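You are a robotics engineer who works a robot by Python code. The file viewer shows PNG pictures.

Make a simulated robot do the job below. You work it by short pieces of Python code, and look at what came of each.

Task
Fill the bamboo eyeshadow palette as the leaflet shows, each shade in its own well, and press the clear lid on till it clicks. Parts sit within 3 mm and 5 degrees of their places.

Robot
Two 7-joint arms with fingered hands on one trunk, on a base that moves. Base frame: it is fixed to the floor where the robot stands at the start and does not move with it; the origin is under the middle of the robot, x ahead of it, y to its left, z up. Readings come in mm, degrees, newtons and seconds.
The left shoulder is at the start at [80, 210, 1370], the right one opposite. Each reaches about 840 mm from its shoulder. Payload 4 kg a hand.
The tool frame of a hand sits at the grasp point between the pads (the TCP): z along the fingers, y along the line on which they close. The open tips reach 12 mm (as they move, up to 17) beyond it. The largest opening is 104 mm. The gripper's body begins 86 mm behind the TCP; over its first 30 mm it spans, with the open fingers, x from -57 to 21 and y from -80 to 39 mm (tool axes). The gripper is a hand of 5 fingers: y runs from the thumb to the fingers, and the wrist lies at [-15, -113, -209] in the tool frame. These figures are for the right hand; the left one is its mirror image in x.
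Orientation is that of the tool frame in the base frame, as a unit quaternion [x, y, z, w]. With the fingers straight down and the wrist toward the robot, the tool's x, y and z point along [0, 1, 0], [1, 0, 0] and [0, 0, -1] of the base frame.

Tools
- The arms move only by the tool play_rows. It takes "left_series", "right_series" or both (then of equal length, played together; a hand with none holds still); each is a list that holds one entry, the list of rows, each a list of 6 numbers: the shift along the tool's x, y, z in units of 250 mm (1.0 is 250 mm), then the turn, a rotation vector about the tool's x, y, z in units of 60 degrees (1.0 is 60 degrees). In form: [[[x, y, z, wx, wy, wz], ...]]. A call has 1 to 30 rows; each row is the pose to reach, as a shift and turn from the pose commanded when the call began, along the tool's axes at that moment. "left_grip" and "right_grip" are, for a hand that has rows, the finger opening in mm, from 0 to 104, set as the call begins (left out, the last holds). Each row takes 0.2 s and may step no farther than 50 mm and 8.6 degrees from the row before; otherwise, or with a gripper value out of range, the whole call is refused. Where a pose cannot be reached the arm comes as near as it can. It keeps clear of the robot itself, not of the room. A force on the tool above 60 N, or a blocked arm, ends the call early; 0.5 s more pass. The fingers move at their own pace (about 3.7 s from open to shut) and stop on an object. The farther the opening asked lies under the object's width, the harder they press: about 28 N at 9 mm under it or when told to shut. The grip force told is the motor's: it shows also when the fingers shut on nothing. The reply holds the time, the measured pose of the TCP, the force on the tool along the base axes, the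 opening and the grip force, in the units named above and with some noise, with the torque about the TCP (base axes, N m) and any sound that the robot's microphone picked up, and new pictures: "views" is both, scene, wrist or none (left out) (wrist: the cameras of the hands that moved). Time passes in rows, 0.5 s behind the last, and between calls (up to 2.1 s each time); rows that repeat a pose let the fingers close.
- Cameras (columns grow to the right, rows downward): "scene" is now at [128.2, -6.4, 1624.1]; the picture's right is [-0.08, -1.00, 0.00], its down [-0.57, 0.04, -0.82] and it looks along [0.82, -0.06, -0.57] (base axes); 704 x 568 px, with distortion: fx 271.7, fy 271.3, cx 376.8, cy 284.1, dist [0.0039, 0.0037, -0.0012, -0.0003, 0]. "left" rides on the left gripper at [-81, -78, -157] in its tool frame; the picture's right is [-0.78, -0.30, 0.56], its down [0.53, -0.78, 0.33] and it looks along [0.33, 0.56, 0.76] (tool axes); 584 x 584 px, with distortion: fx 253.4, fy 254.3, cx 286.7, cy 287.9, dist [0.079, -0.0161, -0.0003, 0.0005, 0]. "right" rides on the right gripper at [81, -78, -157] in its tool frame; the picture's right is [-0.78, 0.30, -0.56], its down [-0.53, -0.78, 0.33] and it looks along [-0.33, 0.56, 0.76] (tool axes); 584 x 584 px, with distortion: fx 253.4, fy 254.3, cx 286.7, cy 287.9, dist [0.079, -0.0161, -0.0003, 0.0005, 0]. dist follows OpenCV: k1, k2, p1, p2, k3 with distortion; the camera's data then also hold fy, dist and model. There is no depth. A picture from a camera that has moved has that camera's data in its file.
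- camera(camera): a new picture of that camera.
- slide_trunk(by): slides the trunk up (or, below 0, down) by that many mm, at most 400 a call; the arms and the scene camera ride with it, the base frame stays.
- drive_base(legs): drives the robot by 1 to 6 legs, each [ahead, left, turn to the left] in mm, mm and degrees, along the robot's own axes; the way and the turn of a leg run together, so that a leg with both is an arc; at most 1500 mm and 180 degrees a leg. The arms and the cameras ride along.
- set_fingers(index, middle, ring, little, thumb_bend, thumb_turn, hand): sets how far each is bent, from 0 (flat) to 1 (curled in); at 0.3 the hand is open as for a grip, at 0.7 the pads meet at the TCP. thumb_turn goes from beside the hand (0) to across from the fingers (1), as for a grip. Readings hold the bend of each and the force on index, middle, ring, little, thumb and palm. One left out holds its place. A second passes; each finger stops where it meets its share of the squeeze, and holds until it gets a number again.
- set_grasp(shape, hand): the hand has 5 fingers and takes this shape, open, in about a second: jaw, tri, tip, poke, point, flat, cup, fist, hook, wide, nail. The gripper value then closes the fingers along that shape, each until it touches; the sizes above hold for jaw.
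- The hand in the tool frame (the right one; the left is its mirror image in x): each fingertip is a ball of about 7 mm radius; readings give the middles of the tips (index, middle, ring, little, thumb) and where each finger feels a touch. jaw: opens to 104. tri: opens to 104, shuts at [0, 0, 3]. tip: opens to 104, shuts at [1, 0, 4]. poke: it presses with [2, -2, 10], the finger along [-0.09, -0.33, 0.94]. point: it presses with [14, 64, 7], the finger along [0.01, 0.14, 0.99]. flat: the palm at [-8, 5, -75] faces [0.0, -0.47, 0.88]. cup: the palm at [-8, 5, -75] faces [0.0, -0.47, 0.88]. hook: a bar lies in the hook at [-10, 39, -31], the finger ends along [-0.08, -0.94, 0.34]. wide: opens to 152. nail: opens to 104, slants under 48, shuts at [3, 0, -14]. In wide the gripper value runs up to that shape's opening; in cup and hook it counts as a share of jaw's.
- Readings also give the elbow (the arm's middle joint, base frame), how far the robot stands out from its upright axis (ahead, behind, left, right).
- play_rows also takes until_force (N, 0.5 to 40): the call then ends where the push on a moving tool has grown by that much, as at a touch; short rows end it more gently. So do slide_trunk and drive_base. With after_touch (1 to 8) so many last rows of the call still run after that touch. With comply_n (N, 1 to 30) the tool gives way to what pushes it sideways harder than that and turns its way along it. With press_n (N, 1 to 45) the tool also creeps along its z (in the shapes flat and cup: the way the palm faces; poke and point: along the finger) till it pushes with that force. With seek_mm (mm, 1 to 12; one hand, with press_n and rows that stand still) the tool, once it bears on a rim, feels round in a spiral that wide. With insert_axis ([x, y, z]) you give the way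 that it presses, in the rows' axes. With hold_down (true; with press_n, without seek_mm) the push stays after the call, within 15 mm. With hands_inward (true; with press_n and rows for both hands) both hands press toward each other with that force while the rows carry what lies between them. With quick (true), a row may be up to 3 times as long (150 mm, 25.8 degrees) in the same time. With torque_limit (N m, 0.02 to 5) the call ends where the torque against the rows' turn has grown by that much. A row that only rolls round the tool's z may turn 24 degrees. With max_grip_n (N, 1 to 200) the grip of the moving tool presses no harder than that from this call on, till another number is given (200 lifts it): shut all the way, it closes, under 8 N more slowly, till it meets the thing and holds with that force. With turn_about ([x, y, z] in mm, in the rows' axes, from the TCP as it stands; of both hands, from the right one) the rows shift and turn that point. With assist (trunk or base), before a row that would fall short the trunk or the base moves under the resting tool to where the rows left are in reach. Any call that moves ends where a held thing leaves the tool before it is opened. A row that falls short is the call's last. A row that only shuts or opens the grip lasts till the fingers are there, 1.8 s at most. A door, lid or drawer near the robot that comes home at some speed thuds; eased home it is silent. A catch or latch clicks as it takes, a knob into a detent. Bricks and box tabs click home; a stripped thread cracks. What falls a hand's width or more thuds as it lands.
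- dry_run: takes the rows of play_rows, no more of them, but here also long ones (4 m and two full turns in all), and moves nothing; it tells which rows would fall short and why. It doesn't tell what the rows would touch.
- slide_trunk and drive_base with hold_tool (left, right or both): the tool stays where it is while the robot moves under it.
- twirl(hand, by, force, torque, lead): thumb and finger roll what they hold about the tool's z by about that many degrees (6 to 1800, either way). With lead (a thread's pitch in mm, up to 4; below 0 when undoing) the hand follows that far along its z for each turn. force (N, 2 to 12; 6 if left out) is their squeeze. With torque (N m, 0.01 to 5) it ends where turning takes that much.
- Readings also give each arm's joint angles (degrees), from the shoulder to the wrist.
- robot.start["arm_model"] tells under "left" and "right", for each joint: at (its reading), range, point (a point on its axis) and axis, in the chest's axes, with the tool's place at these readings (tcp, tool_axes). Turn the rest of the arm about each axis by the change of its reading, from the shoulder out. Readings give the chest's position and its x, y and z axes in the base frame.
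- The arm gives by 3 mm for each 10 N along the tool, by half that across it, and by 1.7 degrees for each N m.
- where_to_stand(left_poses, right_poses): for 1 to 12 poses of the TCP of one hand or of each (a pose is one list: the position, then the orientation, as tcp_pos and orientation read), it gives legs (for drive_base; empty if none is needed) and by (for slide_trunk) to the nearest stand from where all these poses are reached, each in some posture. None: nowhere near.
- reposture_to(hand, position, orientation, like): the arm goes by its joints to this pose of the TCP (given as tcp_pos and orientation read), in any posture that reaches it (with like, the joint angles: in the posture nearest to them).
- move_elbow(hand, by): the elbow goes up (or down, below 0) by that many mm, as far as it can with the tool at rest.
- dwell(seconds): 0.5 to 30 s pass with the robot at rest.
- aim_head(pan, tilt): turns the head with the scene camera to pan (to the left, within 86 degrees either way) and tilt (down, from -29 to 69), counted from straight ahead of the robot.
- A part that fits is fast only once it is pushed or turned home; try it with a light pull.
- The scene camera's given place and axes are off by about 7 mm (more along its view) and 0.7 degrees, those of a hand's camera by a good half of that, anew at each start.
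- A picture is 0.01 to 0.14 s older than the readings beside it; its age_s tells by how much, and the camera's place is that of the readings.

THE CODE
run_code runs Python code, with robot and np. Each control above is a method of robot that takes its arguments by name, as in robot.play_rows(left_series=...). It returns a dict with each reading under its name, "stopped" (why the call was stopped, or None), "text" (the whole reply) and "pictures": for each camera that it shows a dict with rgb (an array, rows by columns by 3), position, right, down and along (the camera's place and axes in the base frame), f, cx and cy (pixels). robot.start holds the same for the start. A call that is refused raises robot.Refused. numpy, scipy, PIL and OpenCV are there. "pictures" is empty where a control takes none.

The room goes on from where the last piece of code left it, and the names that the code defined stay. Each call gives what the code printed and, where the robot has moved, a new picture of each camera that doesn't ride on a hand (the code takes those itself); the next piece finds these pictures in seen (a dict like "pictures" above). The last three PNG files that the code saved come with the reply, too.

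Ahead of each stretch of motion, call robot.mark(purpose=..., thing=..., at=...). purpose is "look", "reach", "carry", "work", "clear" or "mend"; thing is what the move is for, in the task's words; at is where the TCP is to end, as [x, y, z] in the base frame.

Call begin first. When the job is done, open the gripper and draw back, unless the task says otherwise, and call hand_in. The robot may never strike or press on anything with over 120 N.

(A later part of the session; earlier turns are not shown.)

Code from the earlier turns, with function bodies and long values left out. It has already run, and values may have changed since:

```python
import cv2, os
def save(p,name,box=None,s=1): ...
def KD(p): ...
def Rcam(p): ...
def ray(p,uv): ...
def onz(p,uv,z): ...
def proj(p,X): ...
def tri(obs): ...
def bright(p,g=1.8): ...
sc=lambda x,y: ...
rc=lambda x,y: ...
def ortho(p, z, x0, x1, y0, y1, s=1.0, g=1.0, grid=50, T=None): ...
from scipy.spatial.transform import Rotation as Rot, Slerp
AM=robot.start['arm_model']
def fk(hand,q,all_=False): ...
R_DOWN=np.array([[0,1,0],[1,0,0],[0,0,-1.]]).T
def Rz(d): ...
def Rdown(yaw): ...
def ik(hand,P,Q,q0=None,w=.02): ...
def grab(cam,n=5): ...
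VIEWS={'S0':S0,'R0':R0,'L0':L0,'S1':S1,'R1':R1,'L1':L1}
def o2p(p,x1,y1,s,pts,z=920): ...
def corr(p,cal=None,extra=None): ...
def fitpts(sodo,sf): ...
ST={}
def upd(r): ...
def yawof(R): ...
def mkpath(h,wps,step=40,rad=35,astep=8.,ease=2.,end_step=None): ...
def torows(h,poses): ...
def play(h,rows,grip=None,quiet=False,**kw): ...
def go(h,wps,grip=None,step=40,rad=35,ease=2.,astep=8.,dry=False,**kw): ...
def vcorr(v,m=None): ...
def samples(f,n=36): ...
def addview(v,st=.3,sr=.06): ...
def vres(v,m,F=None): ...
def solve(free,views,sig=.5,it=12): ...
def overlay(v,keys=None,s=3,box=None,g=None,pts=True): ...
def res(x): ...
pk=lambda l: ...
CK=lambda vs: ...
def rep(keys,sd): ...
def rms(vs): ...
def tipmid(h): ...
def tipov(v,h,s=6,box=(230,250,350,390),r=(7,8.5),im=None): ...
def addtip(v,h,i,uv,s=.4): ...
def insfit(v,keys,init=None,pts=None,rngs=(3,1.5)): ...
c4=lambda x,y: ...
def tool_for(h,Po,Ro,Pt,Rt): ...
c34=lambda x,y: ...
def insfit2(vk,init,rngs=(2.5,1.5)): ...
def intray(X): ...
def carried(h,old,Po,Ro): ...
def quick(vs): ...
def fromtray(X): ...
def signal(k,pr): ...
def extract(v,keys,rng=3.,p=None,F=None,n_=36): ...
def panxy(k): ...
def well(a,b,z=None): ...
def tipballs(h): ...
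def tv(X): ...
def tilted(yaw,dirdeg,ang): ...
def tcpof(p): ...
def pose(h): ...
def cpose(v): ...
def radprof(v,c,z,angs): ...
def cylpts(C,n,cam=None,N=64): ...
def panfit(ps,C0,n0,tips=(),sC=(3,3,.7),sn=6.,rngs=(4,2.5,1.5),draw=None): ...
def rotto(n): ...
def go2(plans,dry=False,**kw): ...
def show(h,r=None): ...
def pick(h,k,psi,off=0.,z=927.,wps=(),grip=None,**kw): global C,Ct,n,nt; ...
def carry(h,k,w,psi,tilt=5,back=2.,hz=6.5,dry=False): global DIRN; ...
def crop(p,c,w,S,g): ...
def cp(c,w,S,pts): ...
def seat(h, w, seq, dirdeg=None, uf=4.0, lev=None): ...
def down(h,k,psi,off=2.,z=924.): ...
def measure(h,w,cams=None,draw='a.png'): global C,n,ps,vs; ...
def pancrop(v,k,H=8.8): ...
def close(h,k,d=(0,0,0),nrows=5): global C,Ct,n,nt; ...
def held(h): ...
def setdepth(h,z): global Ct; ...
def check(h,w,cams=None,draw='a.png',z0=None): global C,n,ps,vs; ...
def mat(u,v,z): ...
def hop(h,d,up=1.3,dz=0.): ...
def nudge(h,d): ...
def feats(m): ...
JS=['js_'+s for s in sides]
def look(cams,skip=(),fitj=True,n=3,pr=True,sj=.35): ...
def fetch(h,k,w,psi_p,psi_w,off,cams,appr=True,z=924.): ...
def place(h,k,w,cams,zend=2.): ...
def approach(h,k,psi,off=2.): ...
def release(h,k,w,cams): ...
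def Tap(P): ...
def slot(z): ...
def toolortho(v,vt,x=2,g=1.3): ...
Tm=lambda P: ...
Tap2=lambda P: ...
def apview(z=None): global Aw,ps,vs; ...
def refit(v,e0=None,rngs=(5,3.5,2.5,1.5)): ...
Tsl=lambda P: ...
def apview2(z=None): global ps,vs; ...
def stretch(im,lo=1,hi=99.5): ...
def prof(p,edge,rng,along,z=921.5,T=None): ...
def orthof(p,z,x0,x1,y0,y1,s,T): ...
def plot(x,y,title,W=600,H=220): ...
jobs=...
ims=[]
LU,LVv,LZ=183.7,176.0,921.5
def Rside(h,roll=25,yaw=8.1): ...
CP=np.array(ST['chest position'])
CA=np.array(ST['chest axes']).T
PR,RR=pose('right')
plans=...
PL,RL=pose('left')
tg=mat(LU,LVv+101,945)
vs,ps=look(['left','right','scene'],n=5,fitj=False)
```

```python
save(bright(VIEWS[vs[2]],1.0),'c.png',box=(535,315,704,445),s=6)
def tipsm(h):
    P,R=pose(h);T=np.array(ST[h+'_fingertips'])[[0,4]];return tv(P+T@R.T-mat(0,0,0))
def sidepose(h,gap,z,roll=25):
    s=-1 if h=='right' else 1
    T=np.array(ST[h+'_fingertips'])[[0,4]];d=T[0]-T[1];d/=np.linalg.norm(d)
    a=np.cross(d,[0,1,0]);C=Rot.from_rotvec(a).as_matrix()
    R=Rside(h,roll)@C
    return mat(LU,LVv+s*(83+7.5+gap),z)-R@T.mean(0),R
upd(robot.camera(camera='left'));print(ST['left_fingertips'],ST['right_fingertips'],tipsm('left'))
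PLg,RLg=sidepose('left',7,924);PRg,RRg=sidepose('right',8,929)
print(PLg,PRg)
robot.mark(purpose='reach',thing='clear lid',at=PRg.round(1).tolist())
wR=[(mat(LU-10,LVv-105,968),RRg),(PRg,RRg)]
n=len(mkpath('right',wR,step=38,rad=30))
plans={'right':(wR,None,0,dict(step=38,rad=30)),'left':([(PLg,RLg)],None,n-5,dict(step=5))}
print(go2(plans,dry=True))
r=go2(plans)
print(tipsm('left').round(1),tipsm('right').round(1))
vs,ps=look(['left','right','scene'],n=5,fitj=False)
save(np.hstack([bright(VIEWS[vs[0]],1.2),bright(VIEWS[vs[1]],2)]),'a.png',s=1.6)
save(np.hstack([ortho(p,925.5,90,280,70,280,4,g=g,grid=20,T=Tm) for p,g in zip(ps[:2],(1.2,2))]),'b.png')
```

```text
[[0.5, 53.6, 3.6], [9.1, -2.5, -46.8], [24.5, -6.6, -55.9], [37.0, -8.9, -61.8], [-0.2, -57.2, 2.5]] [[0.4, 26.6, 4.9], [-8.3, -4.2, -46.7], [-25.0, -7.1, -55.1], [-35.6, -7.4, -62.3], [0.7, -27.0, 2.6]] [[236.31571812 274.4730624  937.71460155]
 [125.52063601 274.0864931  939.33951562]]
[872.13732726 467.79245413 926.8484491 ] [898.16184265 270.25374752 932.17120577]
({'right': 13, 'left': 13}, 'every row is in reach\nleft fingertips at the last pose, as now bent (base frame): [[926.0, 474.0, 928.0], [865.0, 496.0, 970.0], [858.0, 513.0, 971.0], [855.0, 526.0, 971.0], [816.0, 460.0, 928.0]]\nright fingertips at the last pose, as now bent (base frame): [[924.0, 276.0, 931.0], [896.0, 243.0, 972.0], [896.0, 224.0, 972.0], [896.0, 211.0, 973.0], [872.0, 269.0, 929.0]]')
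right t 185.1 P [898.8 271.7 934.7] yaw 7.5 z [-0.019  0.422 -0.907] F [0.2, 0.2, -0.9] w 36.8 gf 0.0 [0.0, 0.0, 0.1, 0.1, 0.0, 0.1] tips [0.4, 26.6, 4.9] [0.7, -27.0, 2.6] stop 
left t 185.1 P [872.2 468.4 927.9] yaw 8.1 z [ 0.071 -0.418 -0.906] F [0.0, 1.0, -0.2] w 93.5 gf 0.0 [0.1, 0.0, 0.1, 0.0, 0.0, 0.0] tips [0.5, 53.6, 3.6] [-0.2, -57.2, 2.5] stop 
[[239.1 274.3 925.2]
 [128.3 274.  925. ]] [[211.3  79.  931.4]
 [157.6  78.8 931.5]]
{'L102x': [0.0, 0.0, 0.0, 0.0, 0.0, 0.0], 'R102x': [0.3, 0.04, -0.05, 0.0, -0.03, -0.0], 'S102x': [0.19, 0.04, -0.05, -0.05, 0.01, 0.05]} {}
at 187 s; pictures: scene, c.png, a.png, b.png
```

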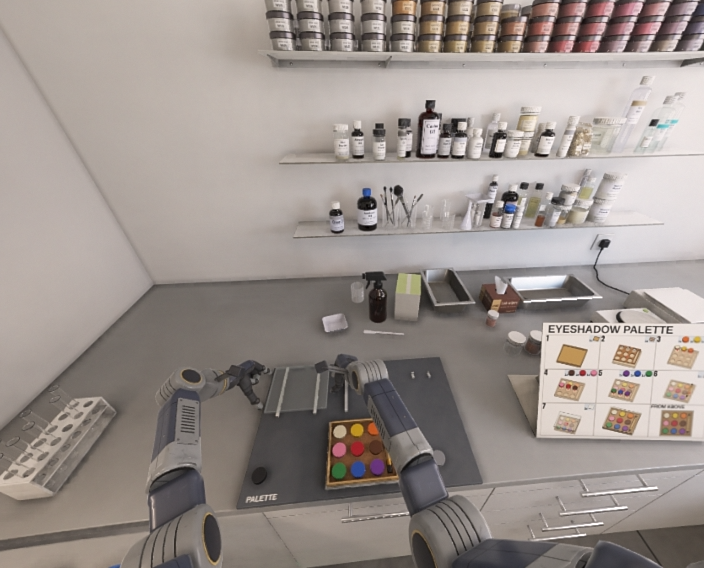

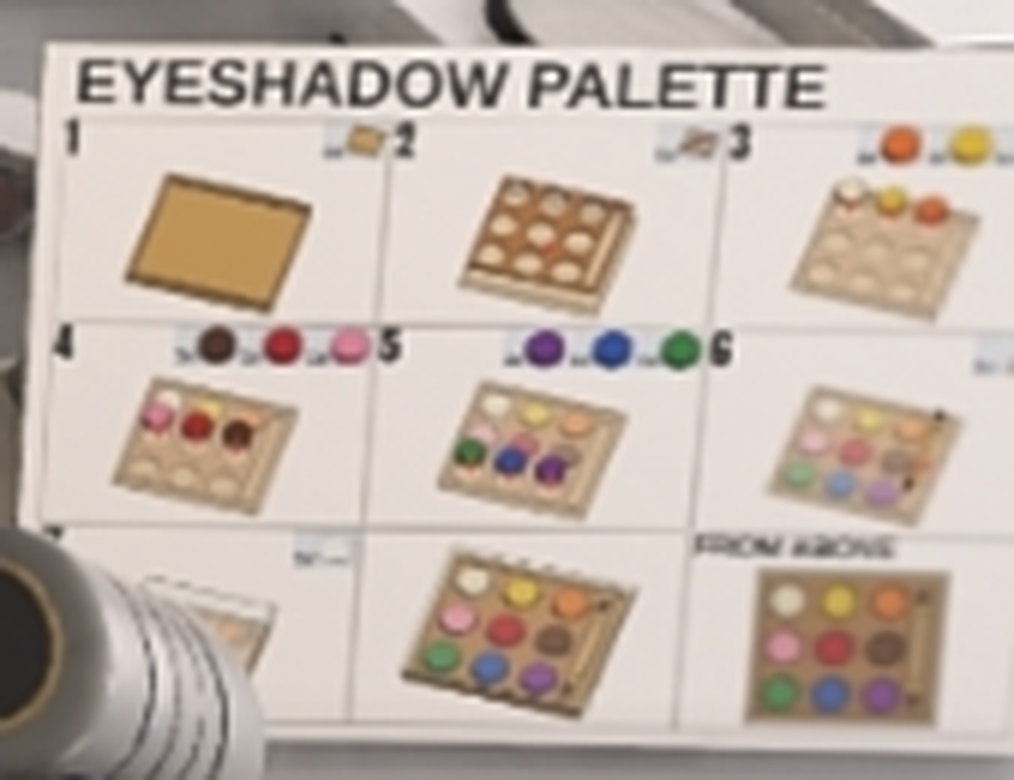

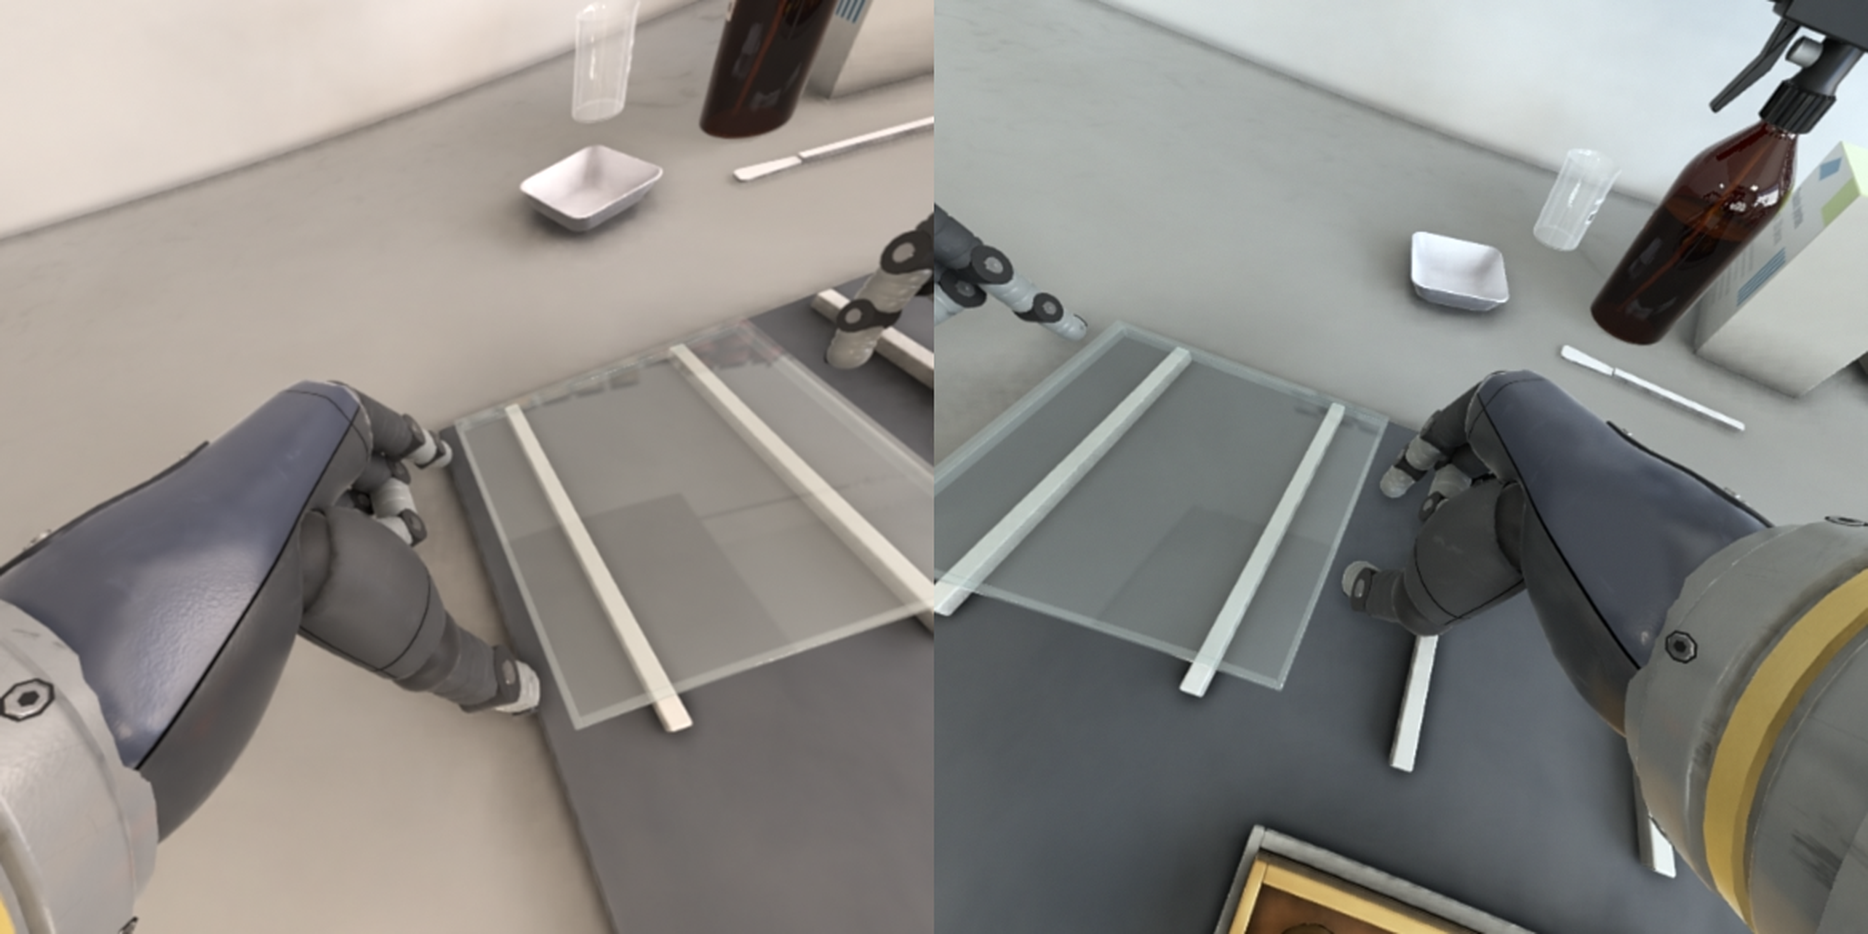

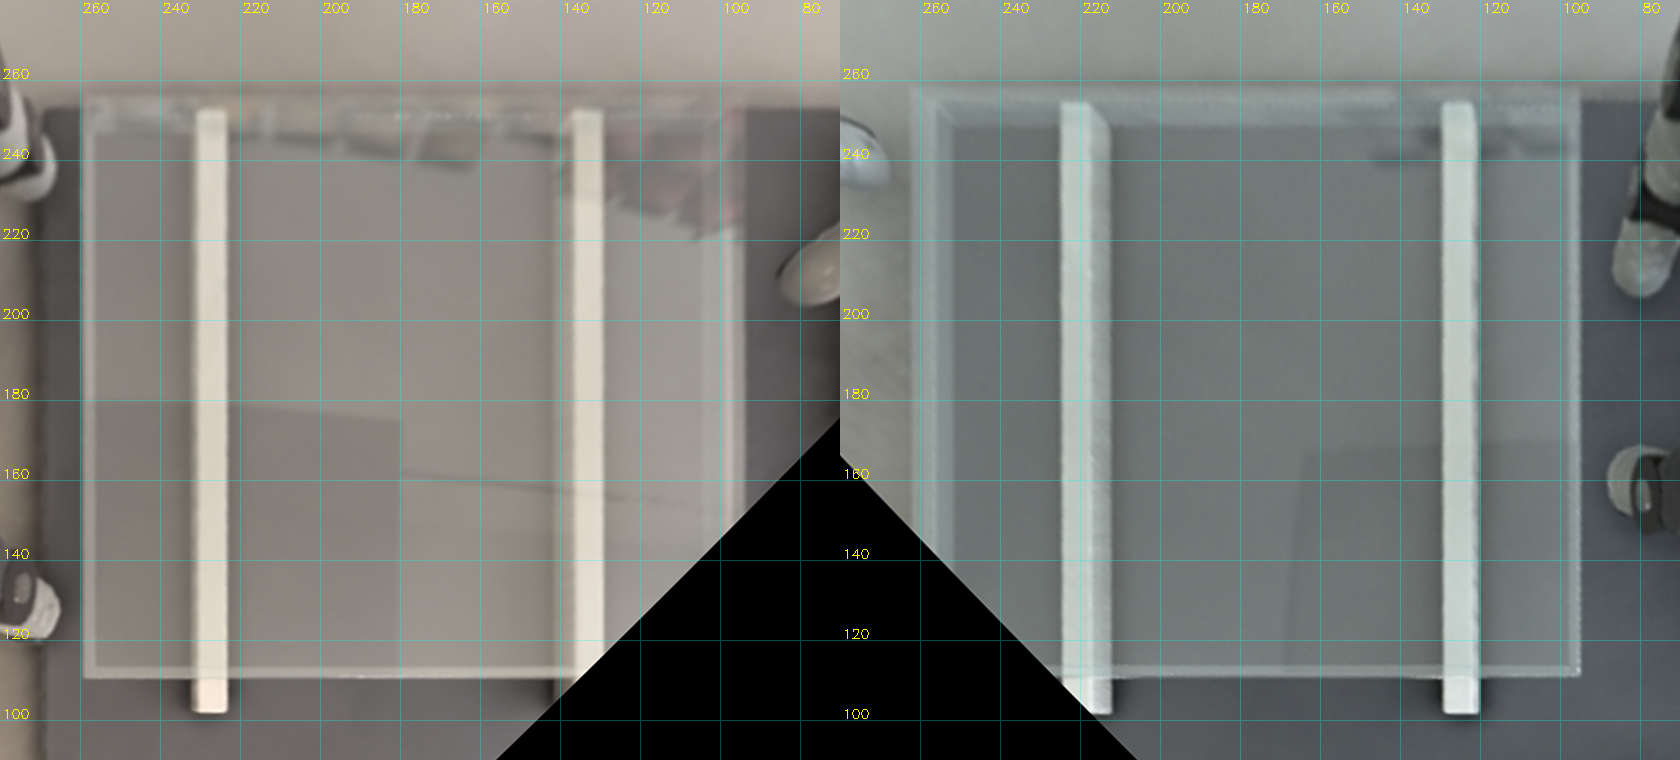

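```python
def shift2(d,yaw={},n=3,zfirst=True,**kw):
    a={}
    for h in d:
        P,R=pose(h);D=np.array(d[h],float)
        fr=[(k+1)/n for k in range(n)]
        a[h+'_series']=[torows(h,[(P+Rz(8)@(D*[f**1.5,f**1.5,f**.8] if zfirst else D*f),Rz(yaw.get(h,0)*f)@R) for f in fr])]
    r=upd(robot.play_rows(**a,**kw))
    for h in d:show(h)
    return r
robot.mark(purpose='reach',thing='clear lid',at=(pose('right')[0]+Rz(8)@[0,5,-8]).round(1).tolist())
r=shift2({'left':(0,-4,-4.7),'right':(0,5,-8)},{'left':-.65,'right':.9})
print(tipsm('left').round(1),tipsm('right').round(1))
def lidview(z=925.5,u=LU,v=LVv,fitj=False):
    global vs,ps
    vs,ps=look(['left','right','scene'],n=5,fitj=fitj)
    save(np.hstack([bright(VIEWS[vs[0]],1.2),bright(VIEWS[vs[1]],2)]),'a.png',s=1.6)
    save(np.hstack([ortho(p,z,u-90,u+90,v-110,v+110,4,g=g,grid=20,T=Tm) for p,g in zip(ps[:2],(1.2,2))]),'b.png')
lidview(u=180,v=176)
c1=proj(ps[0],mat(211,84,922))[0];c2=proj(ps[1],mat(239,268,922))[0]
save(np.hstack([crop(ps[0],c1,40,9,1.2),crop(ps[1],c2,40,9,2)]),'c.png')
```

```text
left t 187.8 P [872.3 464.  926.6] yaw 7.6 z [ 0.067 -0.421 -0.905] F [0.1, 0.2, -0.2] w 93.5 gf 0.0 [0.0, 0.0, 0.1, 0.0, 0.0, 0.0] tips [0.5, 53.6, 3.6] [-0.2, -57.2, 2.5] stop 
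right t 187.8 P [897.9 276.  926.5] yaw 8.4 z [-0.021  0.426 -0.904] F [-0.1, 0.2, 0.4] w 36.8 gf 0.1 [0.1, 0.1, 0.1, 0.0, 0.0, 0.0] tips [0.4, 26.6, 4.9] [0.7, -27.0, 2.6] stop 
[[238.6 269.5 923.8]
 [127.8 270.1 923.7]] [[211.   83.9 923.5]
 [157.3  82.8 923.2]]
{'L103x': [0.0, 0.0, 0.0, 0.0, 0.0, 0.0], 'R103x': [0.0, 0.0, 0.0, 0.0, 0.0, 0.0], 'S103x': [0.19, 0.02, -0.04, -0.05, 0.0, 0.06]} {}
at 189 s; pictures: scene, a.png, b.png, c.png
```

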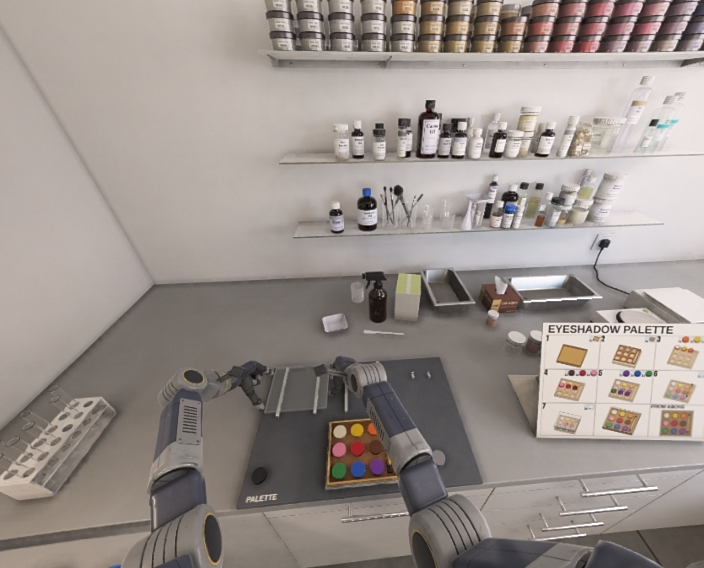

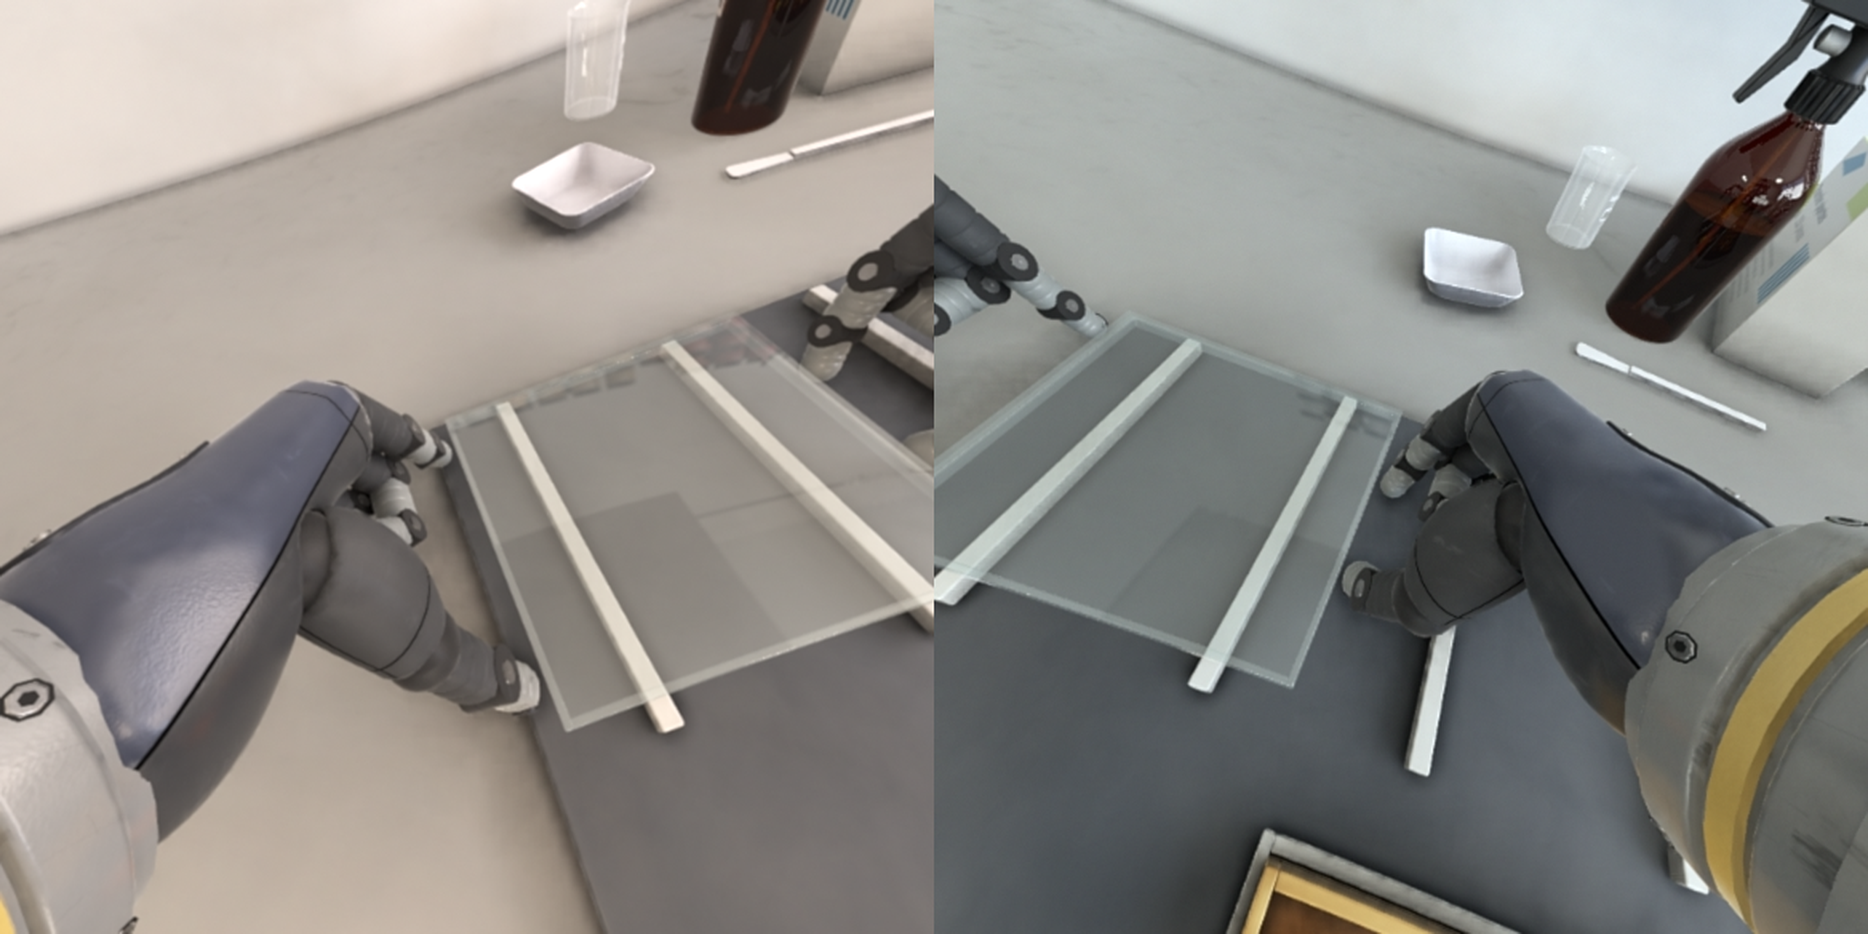

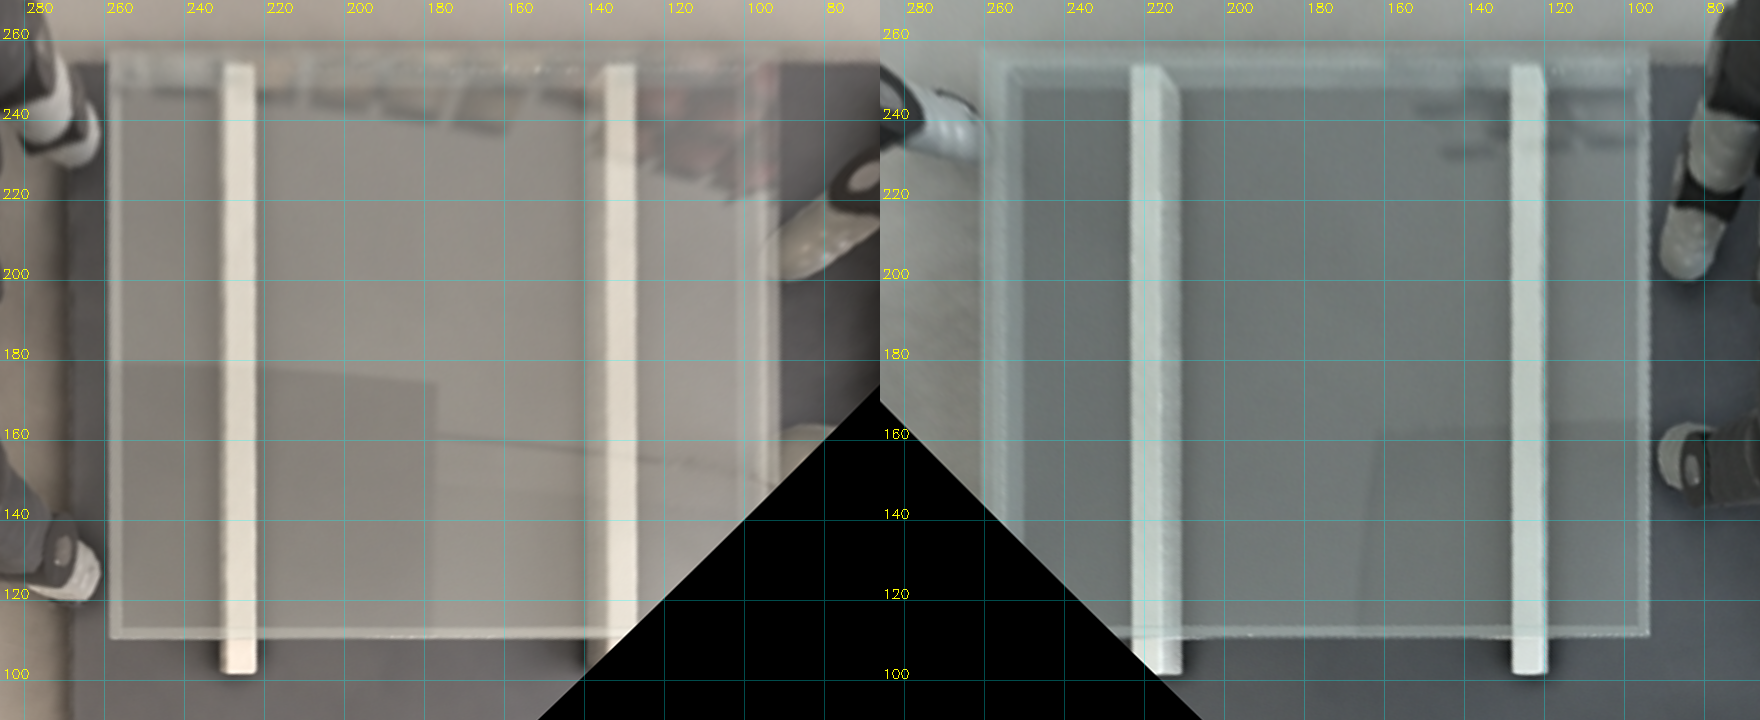

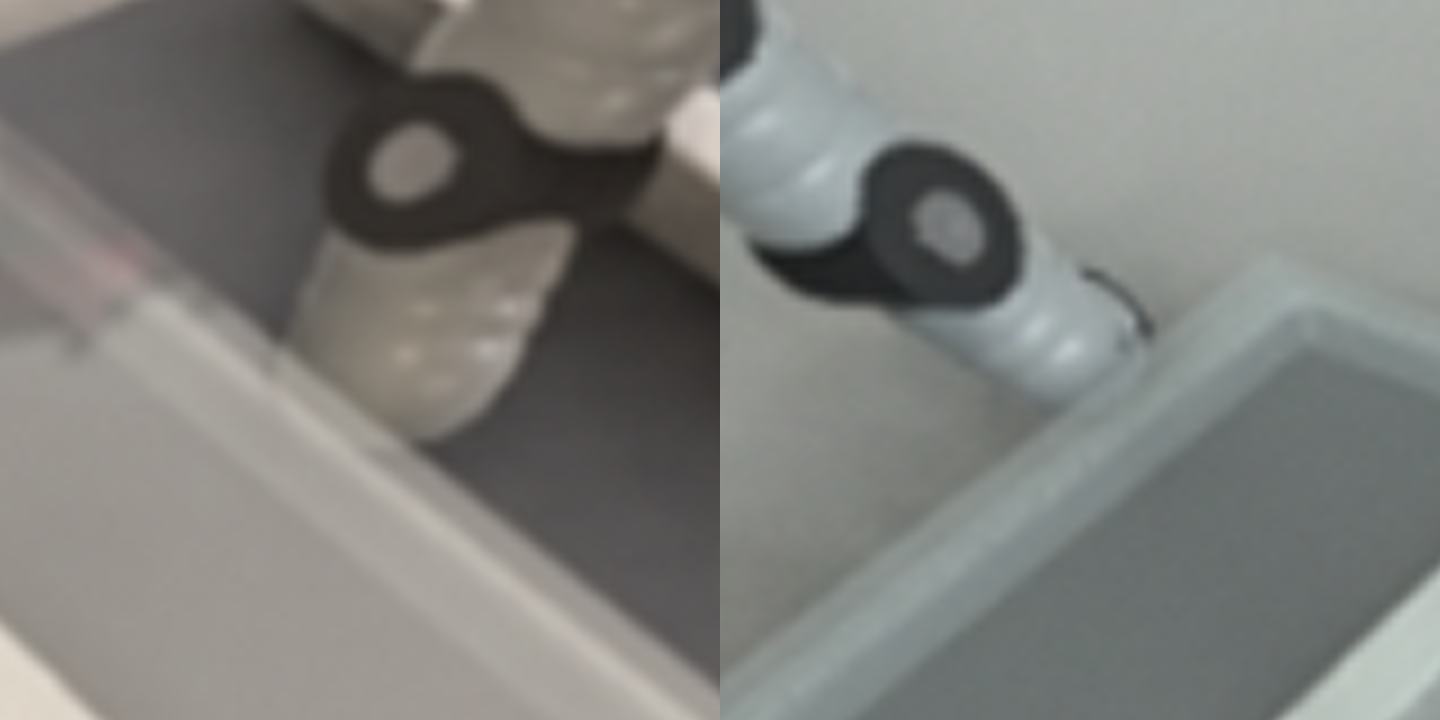

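```python
def midpt():
    PL,RL=pose('left');PR,RR=pose('right');return [float(x) for x in RR.T@((PL-PR)/2)]
PL,RL=pose('left');PR,RR=pose('right')
robot.mark(purpose='reach',thing='clear lid',at=(PR+Rz(8)@[0,2.5,0]).round(1).tolist())
rl=torows('left',[(PL+[0,0,-1.0],RL)]*6);rr=torows('right',[(PR+[0,0,-0.3],RR)]*6)
try:
    r=upd(robot.play_rows(left_series=[rl],right_series=[rr],hands_inward=True,press_n=8,turn_about=midpt()))
    print(r['text'])
    print(tipsm('left').round(1),tipsm('right').round(1))
    lidview(u=180,v=176)
    c1=proj(ps[0],mat(211,84,922))[0];c2=proj(ps[1],mat(239,268,922))[0]
    save(np.hstack([crop(ps[0],c1,40,9,1.2),crop(ps[1],c2,40,9,2)]),'c.png')
except robot.Refused as e: print('refused',e)
```

```text
time: 191.1
left_tcp_pos: [875.1, 459.6, 925.3]
left_orientation: [0.645, 0.733, -0.136, 0.167]
left_contact_force: [-1.4, 8.8, -0.5]
left_mean force: [-1.21, 6.24, 0.19]
left_moment: [0.02, 0.05, 0.04]
left_width: 88.1
left_finger_force: 0.1
left_shape: nail
left_bend: [0.31, 0.93, 0.95, 0.96, 0.38, 1.0]
left_finger forces: [4.2, 0.0, 0.0, 0.0, 4.1, 0.0]
left_fingertips: [[0.7, 58.8, 2.1], [9.1, -2.5, -46.8], [24.5, -6.6, -55.9], [37.0, -8.9, -61.8], [2.1, -55.6, 1.8]]
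left_touch: [[-3.7, 58.7, 5.2], -, -, -, [-2.2, -58.0, 4.2]]
left_joint angles: [18.7, 34.8, 6.3, 50.8, 35.7, -61.1, -27.6]
left_elbow: [487.9, 384.5, 1111.4]
right_tcp_pos: [899.1, 280.8, 925.3]
right_orientation: [0.637, 0.74, 0.158, -0.148]
right_contact_force: [2.0, -9.3, 1.3]
right_mean force: [0.95, -6.51, 0.28]
right_moment: [-0.05, 0.04, -0.09]
right_width: 38.7
right_finger_force: 0.1
right_shape: tip
right_bend: [0.55, 0.93, 0.95, 0.96, 0.56, 1.0]
right_finger forces: [6.0, 0.1, 0.0, 0.0, 3.4, 0.1]
right_fingertips: [[0.0, 25.9, 2.0], [-8.2, -3.2, -47.4], [-25.0, -7.1, -55.1], [-35.6, -7.4, -62.3], [-1.4, -27.1, 3.6]]
right_touch: [[2.9, 28.0, 6.4], -, -, -, [3.1, -27.3, 6.8]]
right_joint angles: [-35.8, 38.1, 21.2, 46.3, -4.0, -37.1, 23.5]
right_elbow: [522.4, 21.4, 1122.0]
left joints allow a turn about the tool's z of: [40.0, -110.0]
right joints allow a turn about the tool's z of: [60.0, -60.0]
trunk travel left (down, up): [-746.0, 94.0]
robot x, y, heading: [297.4, 99.0, 7.9]
stands out: [688.0, 270.0, 439.0, 299.0]
chest position: [301.1, 99.4, 1370.4]
chest axes: [[0.9907, 0.1364, -0.003], [-0.1364, 0.9907, -0.001], [0.0028, 0.0014, 1.0]]
head pan, tilt: [-4.5, 34.9]
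[[245.8 264.3 922.2]
 [131.5 266.6 920.2]] [[211.8  87.8 924.8]
 [158.9  87.3 920.4]]
{'L104x': [0.0, 0.0, 0.0, 0.0, 0.0, 0.0], 'R104x': [0.0, 0.0, 0.0, 0.0, 0.0, 0.0], 'S104x': [0.11, 0.02, 0.05, -0.04, 0.01, 0.04]} {}
at 191 s; pictures: scene, a.png, b.png, c.png
```

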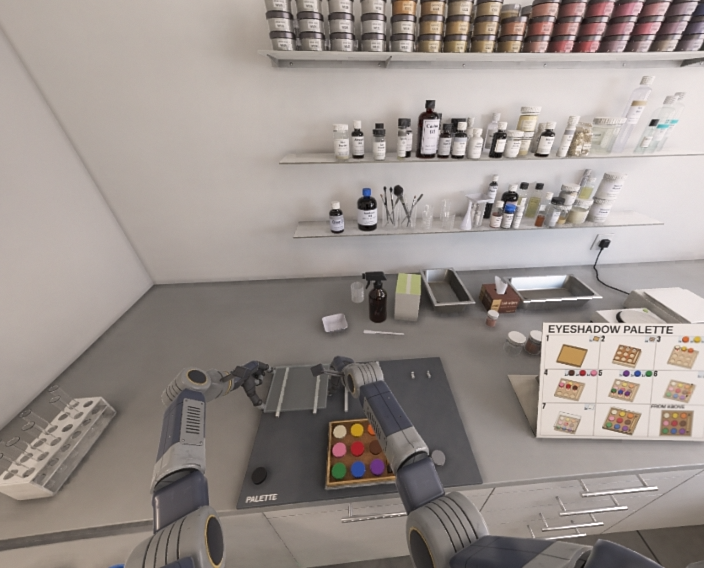

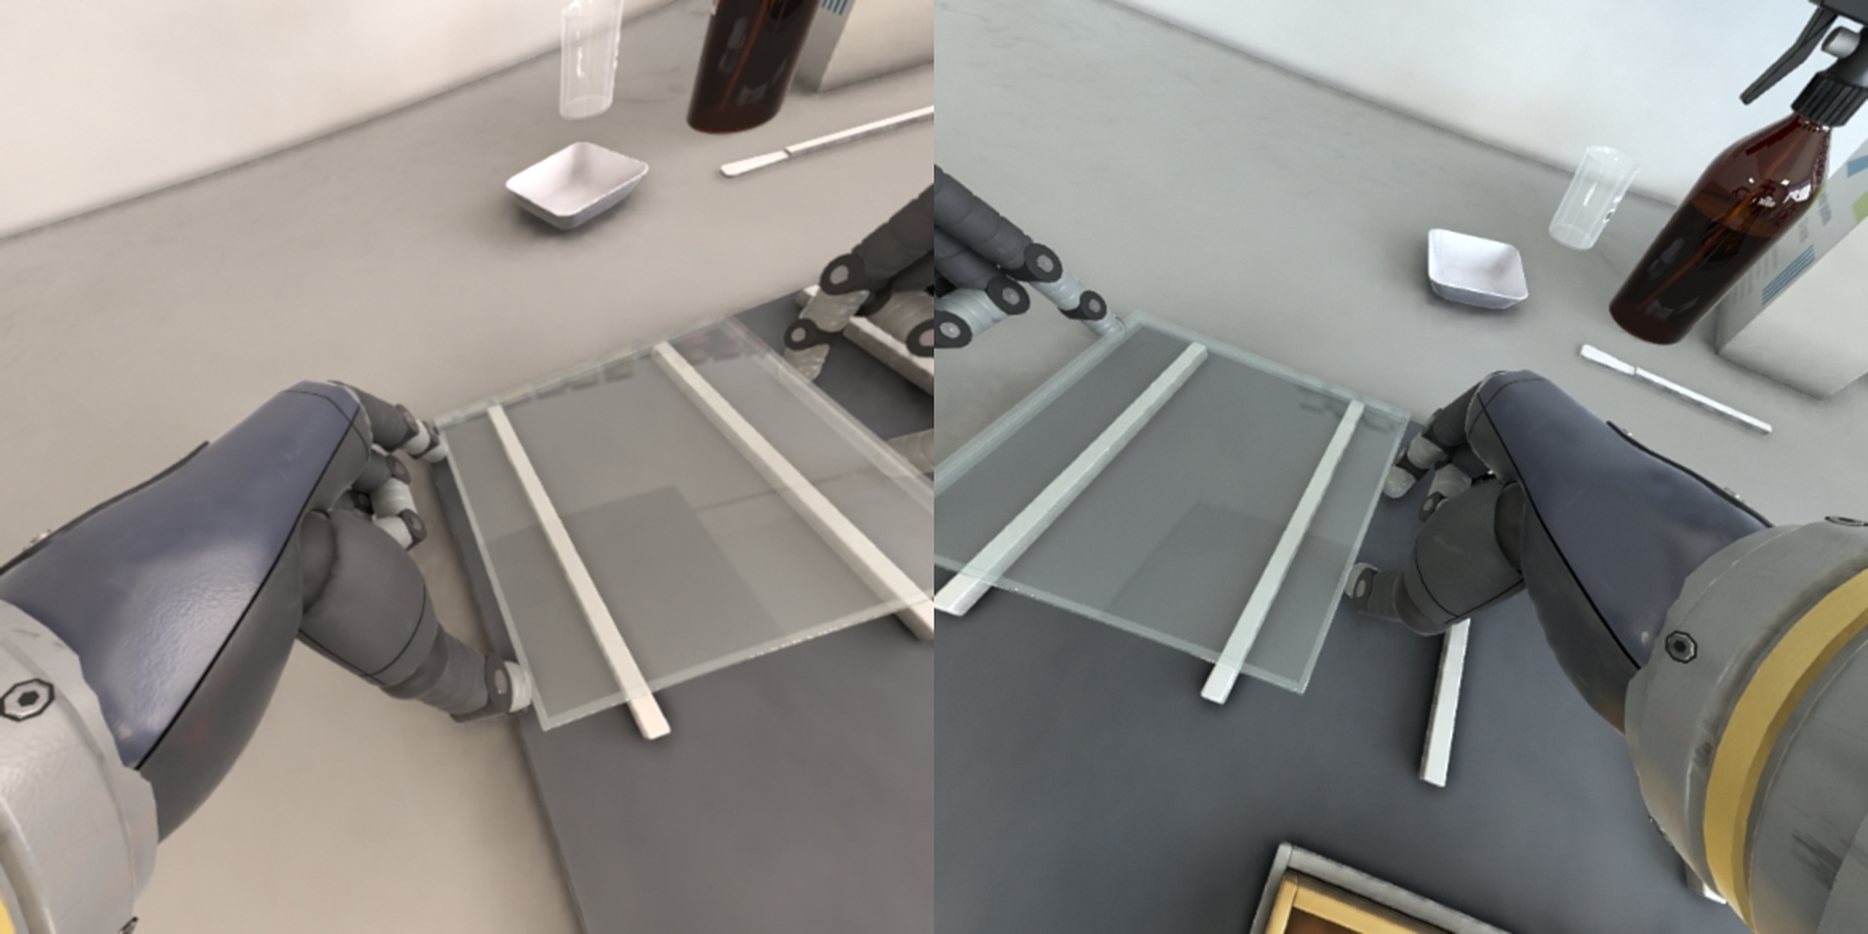

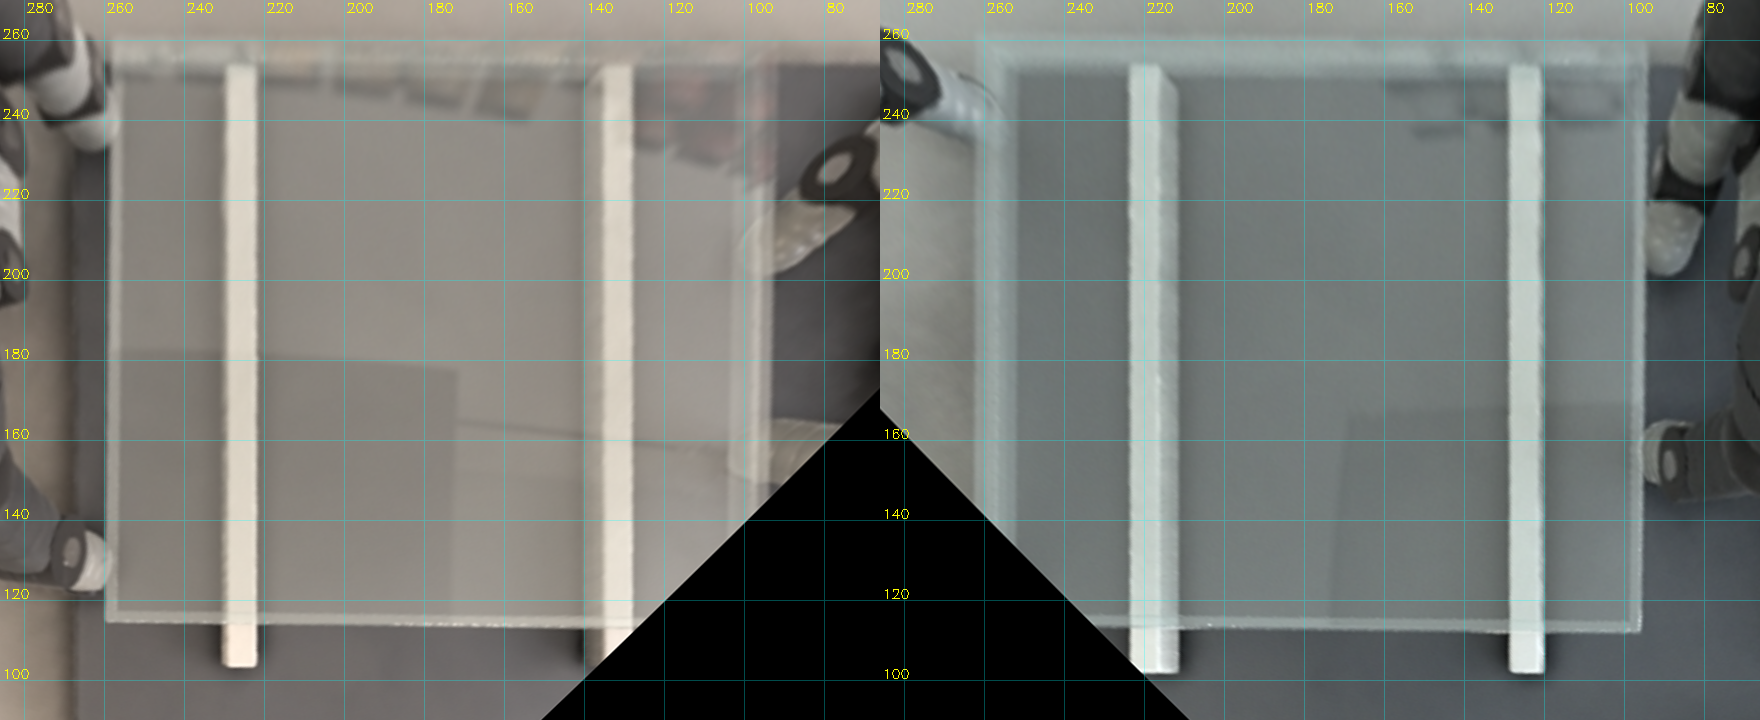

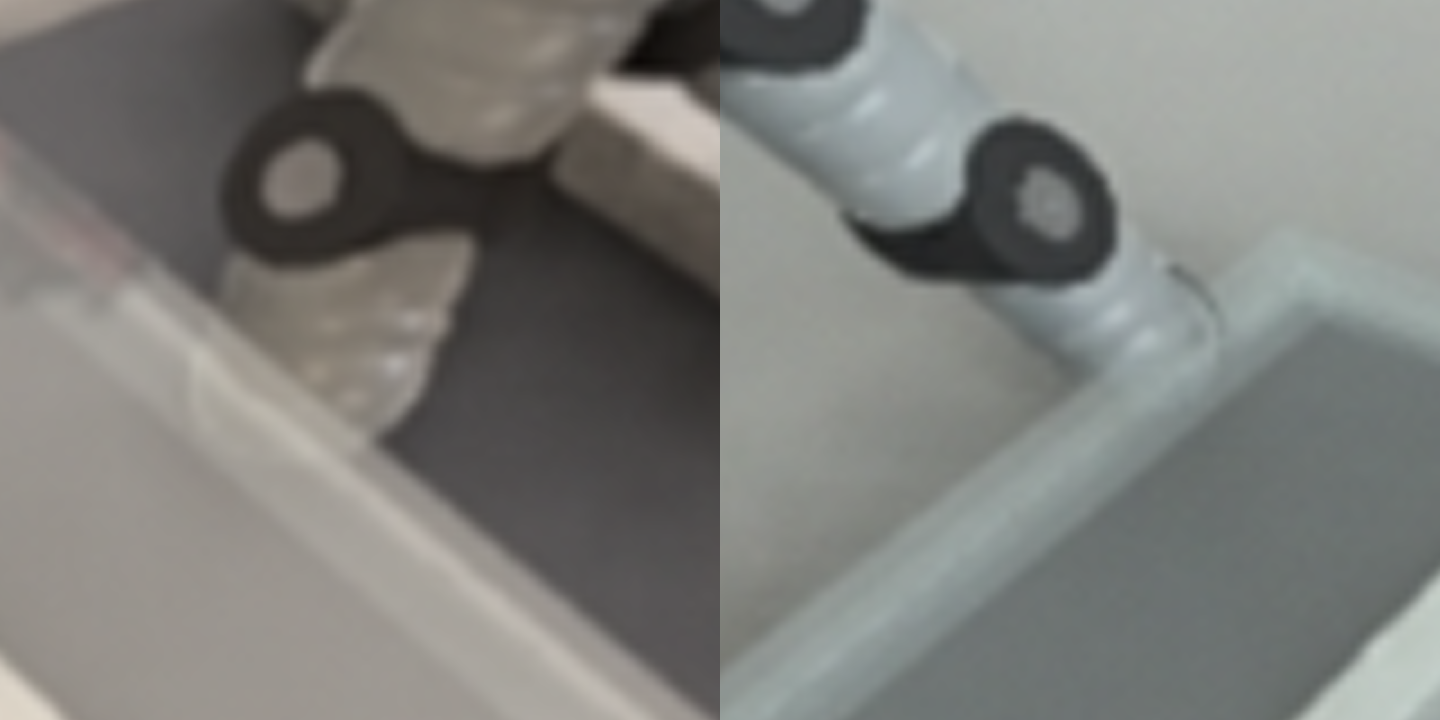

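```python
def both(path,press=8,**kw):
    # path: list of (shift in base axes, rotvec in base axes [deg]) of the middle point
    a={}
    for h in('left','right'):
        P,R=pose(h)
        a[h+'_series']=[[[float(x) for x in np.r_[R.T@np.array(d,float)/250,R.T@np.array(w,float)/60]] for d,w in path]]
    r=upd(robot.play_rows(**a,hands_inward=True,press_n=press,turn_about=midpt(),**kw))
    for h in('left','right'):show(h,r if h=='right' else None)
    return r
PR,RR=pose('right')
robot.mark(purpose='carry',thing='clear lid',at=(PR+[0,0,22]).round(1).tolist())
r=both([((0,0,z),(0,0,0)) for z in (2,6,12,18,22)])
print(tipsm('left').round(1),tipsm('right').round(1))
lidview(z=947.5,u=180,v=176)
```

```text
left t 192.7 P [872.8 460.5 946.6] yaw 7.2 z [ 0.065 -0.415 -0.908] F [-1.9, 7.3, -0.8] w 84.5 gf 0.0 [2.9, 0.1, 0.0, 0.1, 5.6, 0.1] tips [-0.8, 55.4, 2.0] [-0.7, -55.2, 2.2] stop 
right t 192.7 P [899.2 279.6 947.4] yaw 8.0 z [-0.019  0.422 -0.906] F [2.5, -9.0, 0.1] w 38.7 gf 4.7 [5.5, 0.0, 0.0, 0.0, 2.8, 0.0] tips [1.5, 25.1, 4.1] [0.0, -26.3, 3.5] stop 
    {'left_touch': [[-4.5, 57.5, 6.5], None, None, None, [-6.4, -56.6, 4.6]], 'right_touch': [[5.2, 26.8, 7.2], None, None, None, [6.7, -27.2, 4.7]]}
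[[240.4 265.1 945.9]
 [129.8 266.6 944.1]] [[211.3  87.6 945.4]
 [159.9  86.  943.1]]
{'L105x': [0.0, 0.0, 0.0, 0.0, 0.0, 0.0], 'R105x': [0.0, 0.0, 0.0, 0.0, 0.0, 0.0], 'S105x': [0.14, 0.02, 0.02, -0.05, 0.01, 0.04]} {}
at 194 s; pictures: scene, a.png, b.png
```

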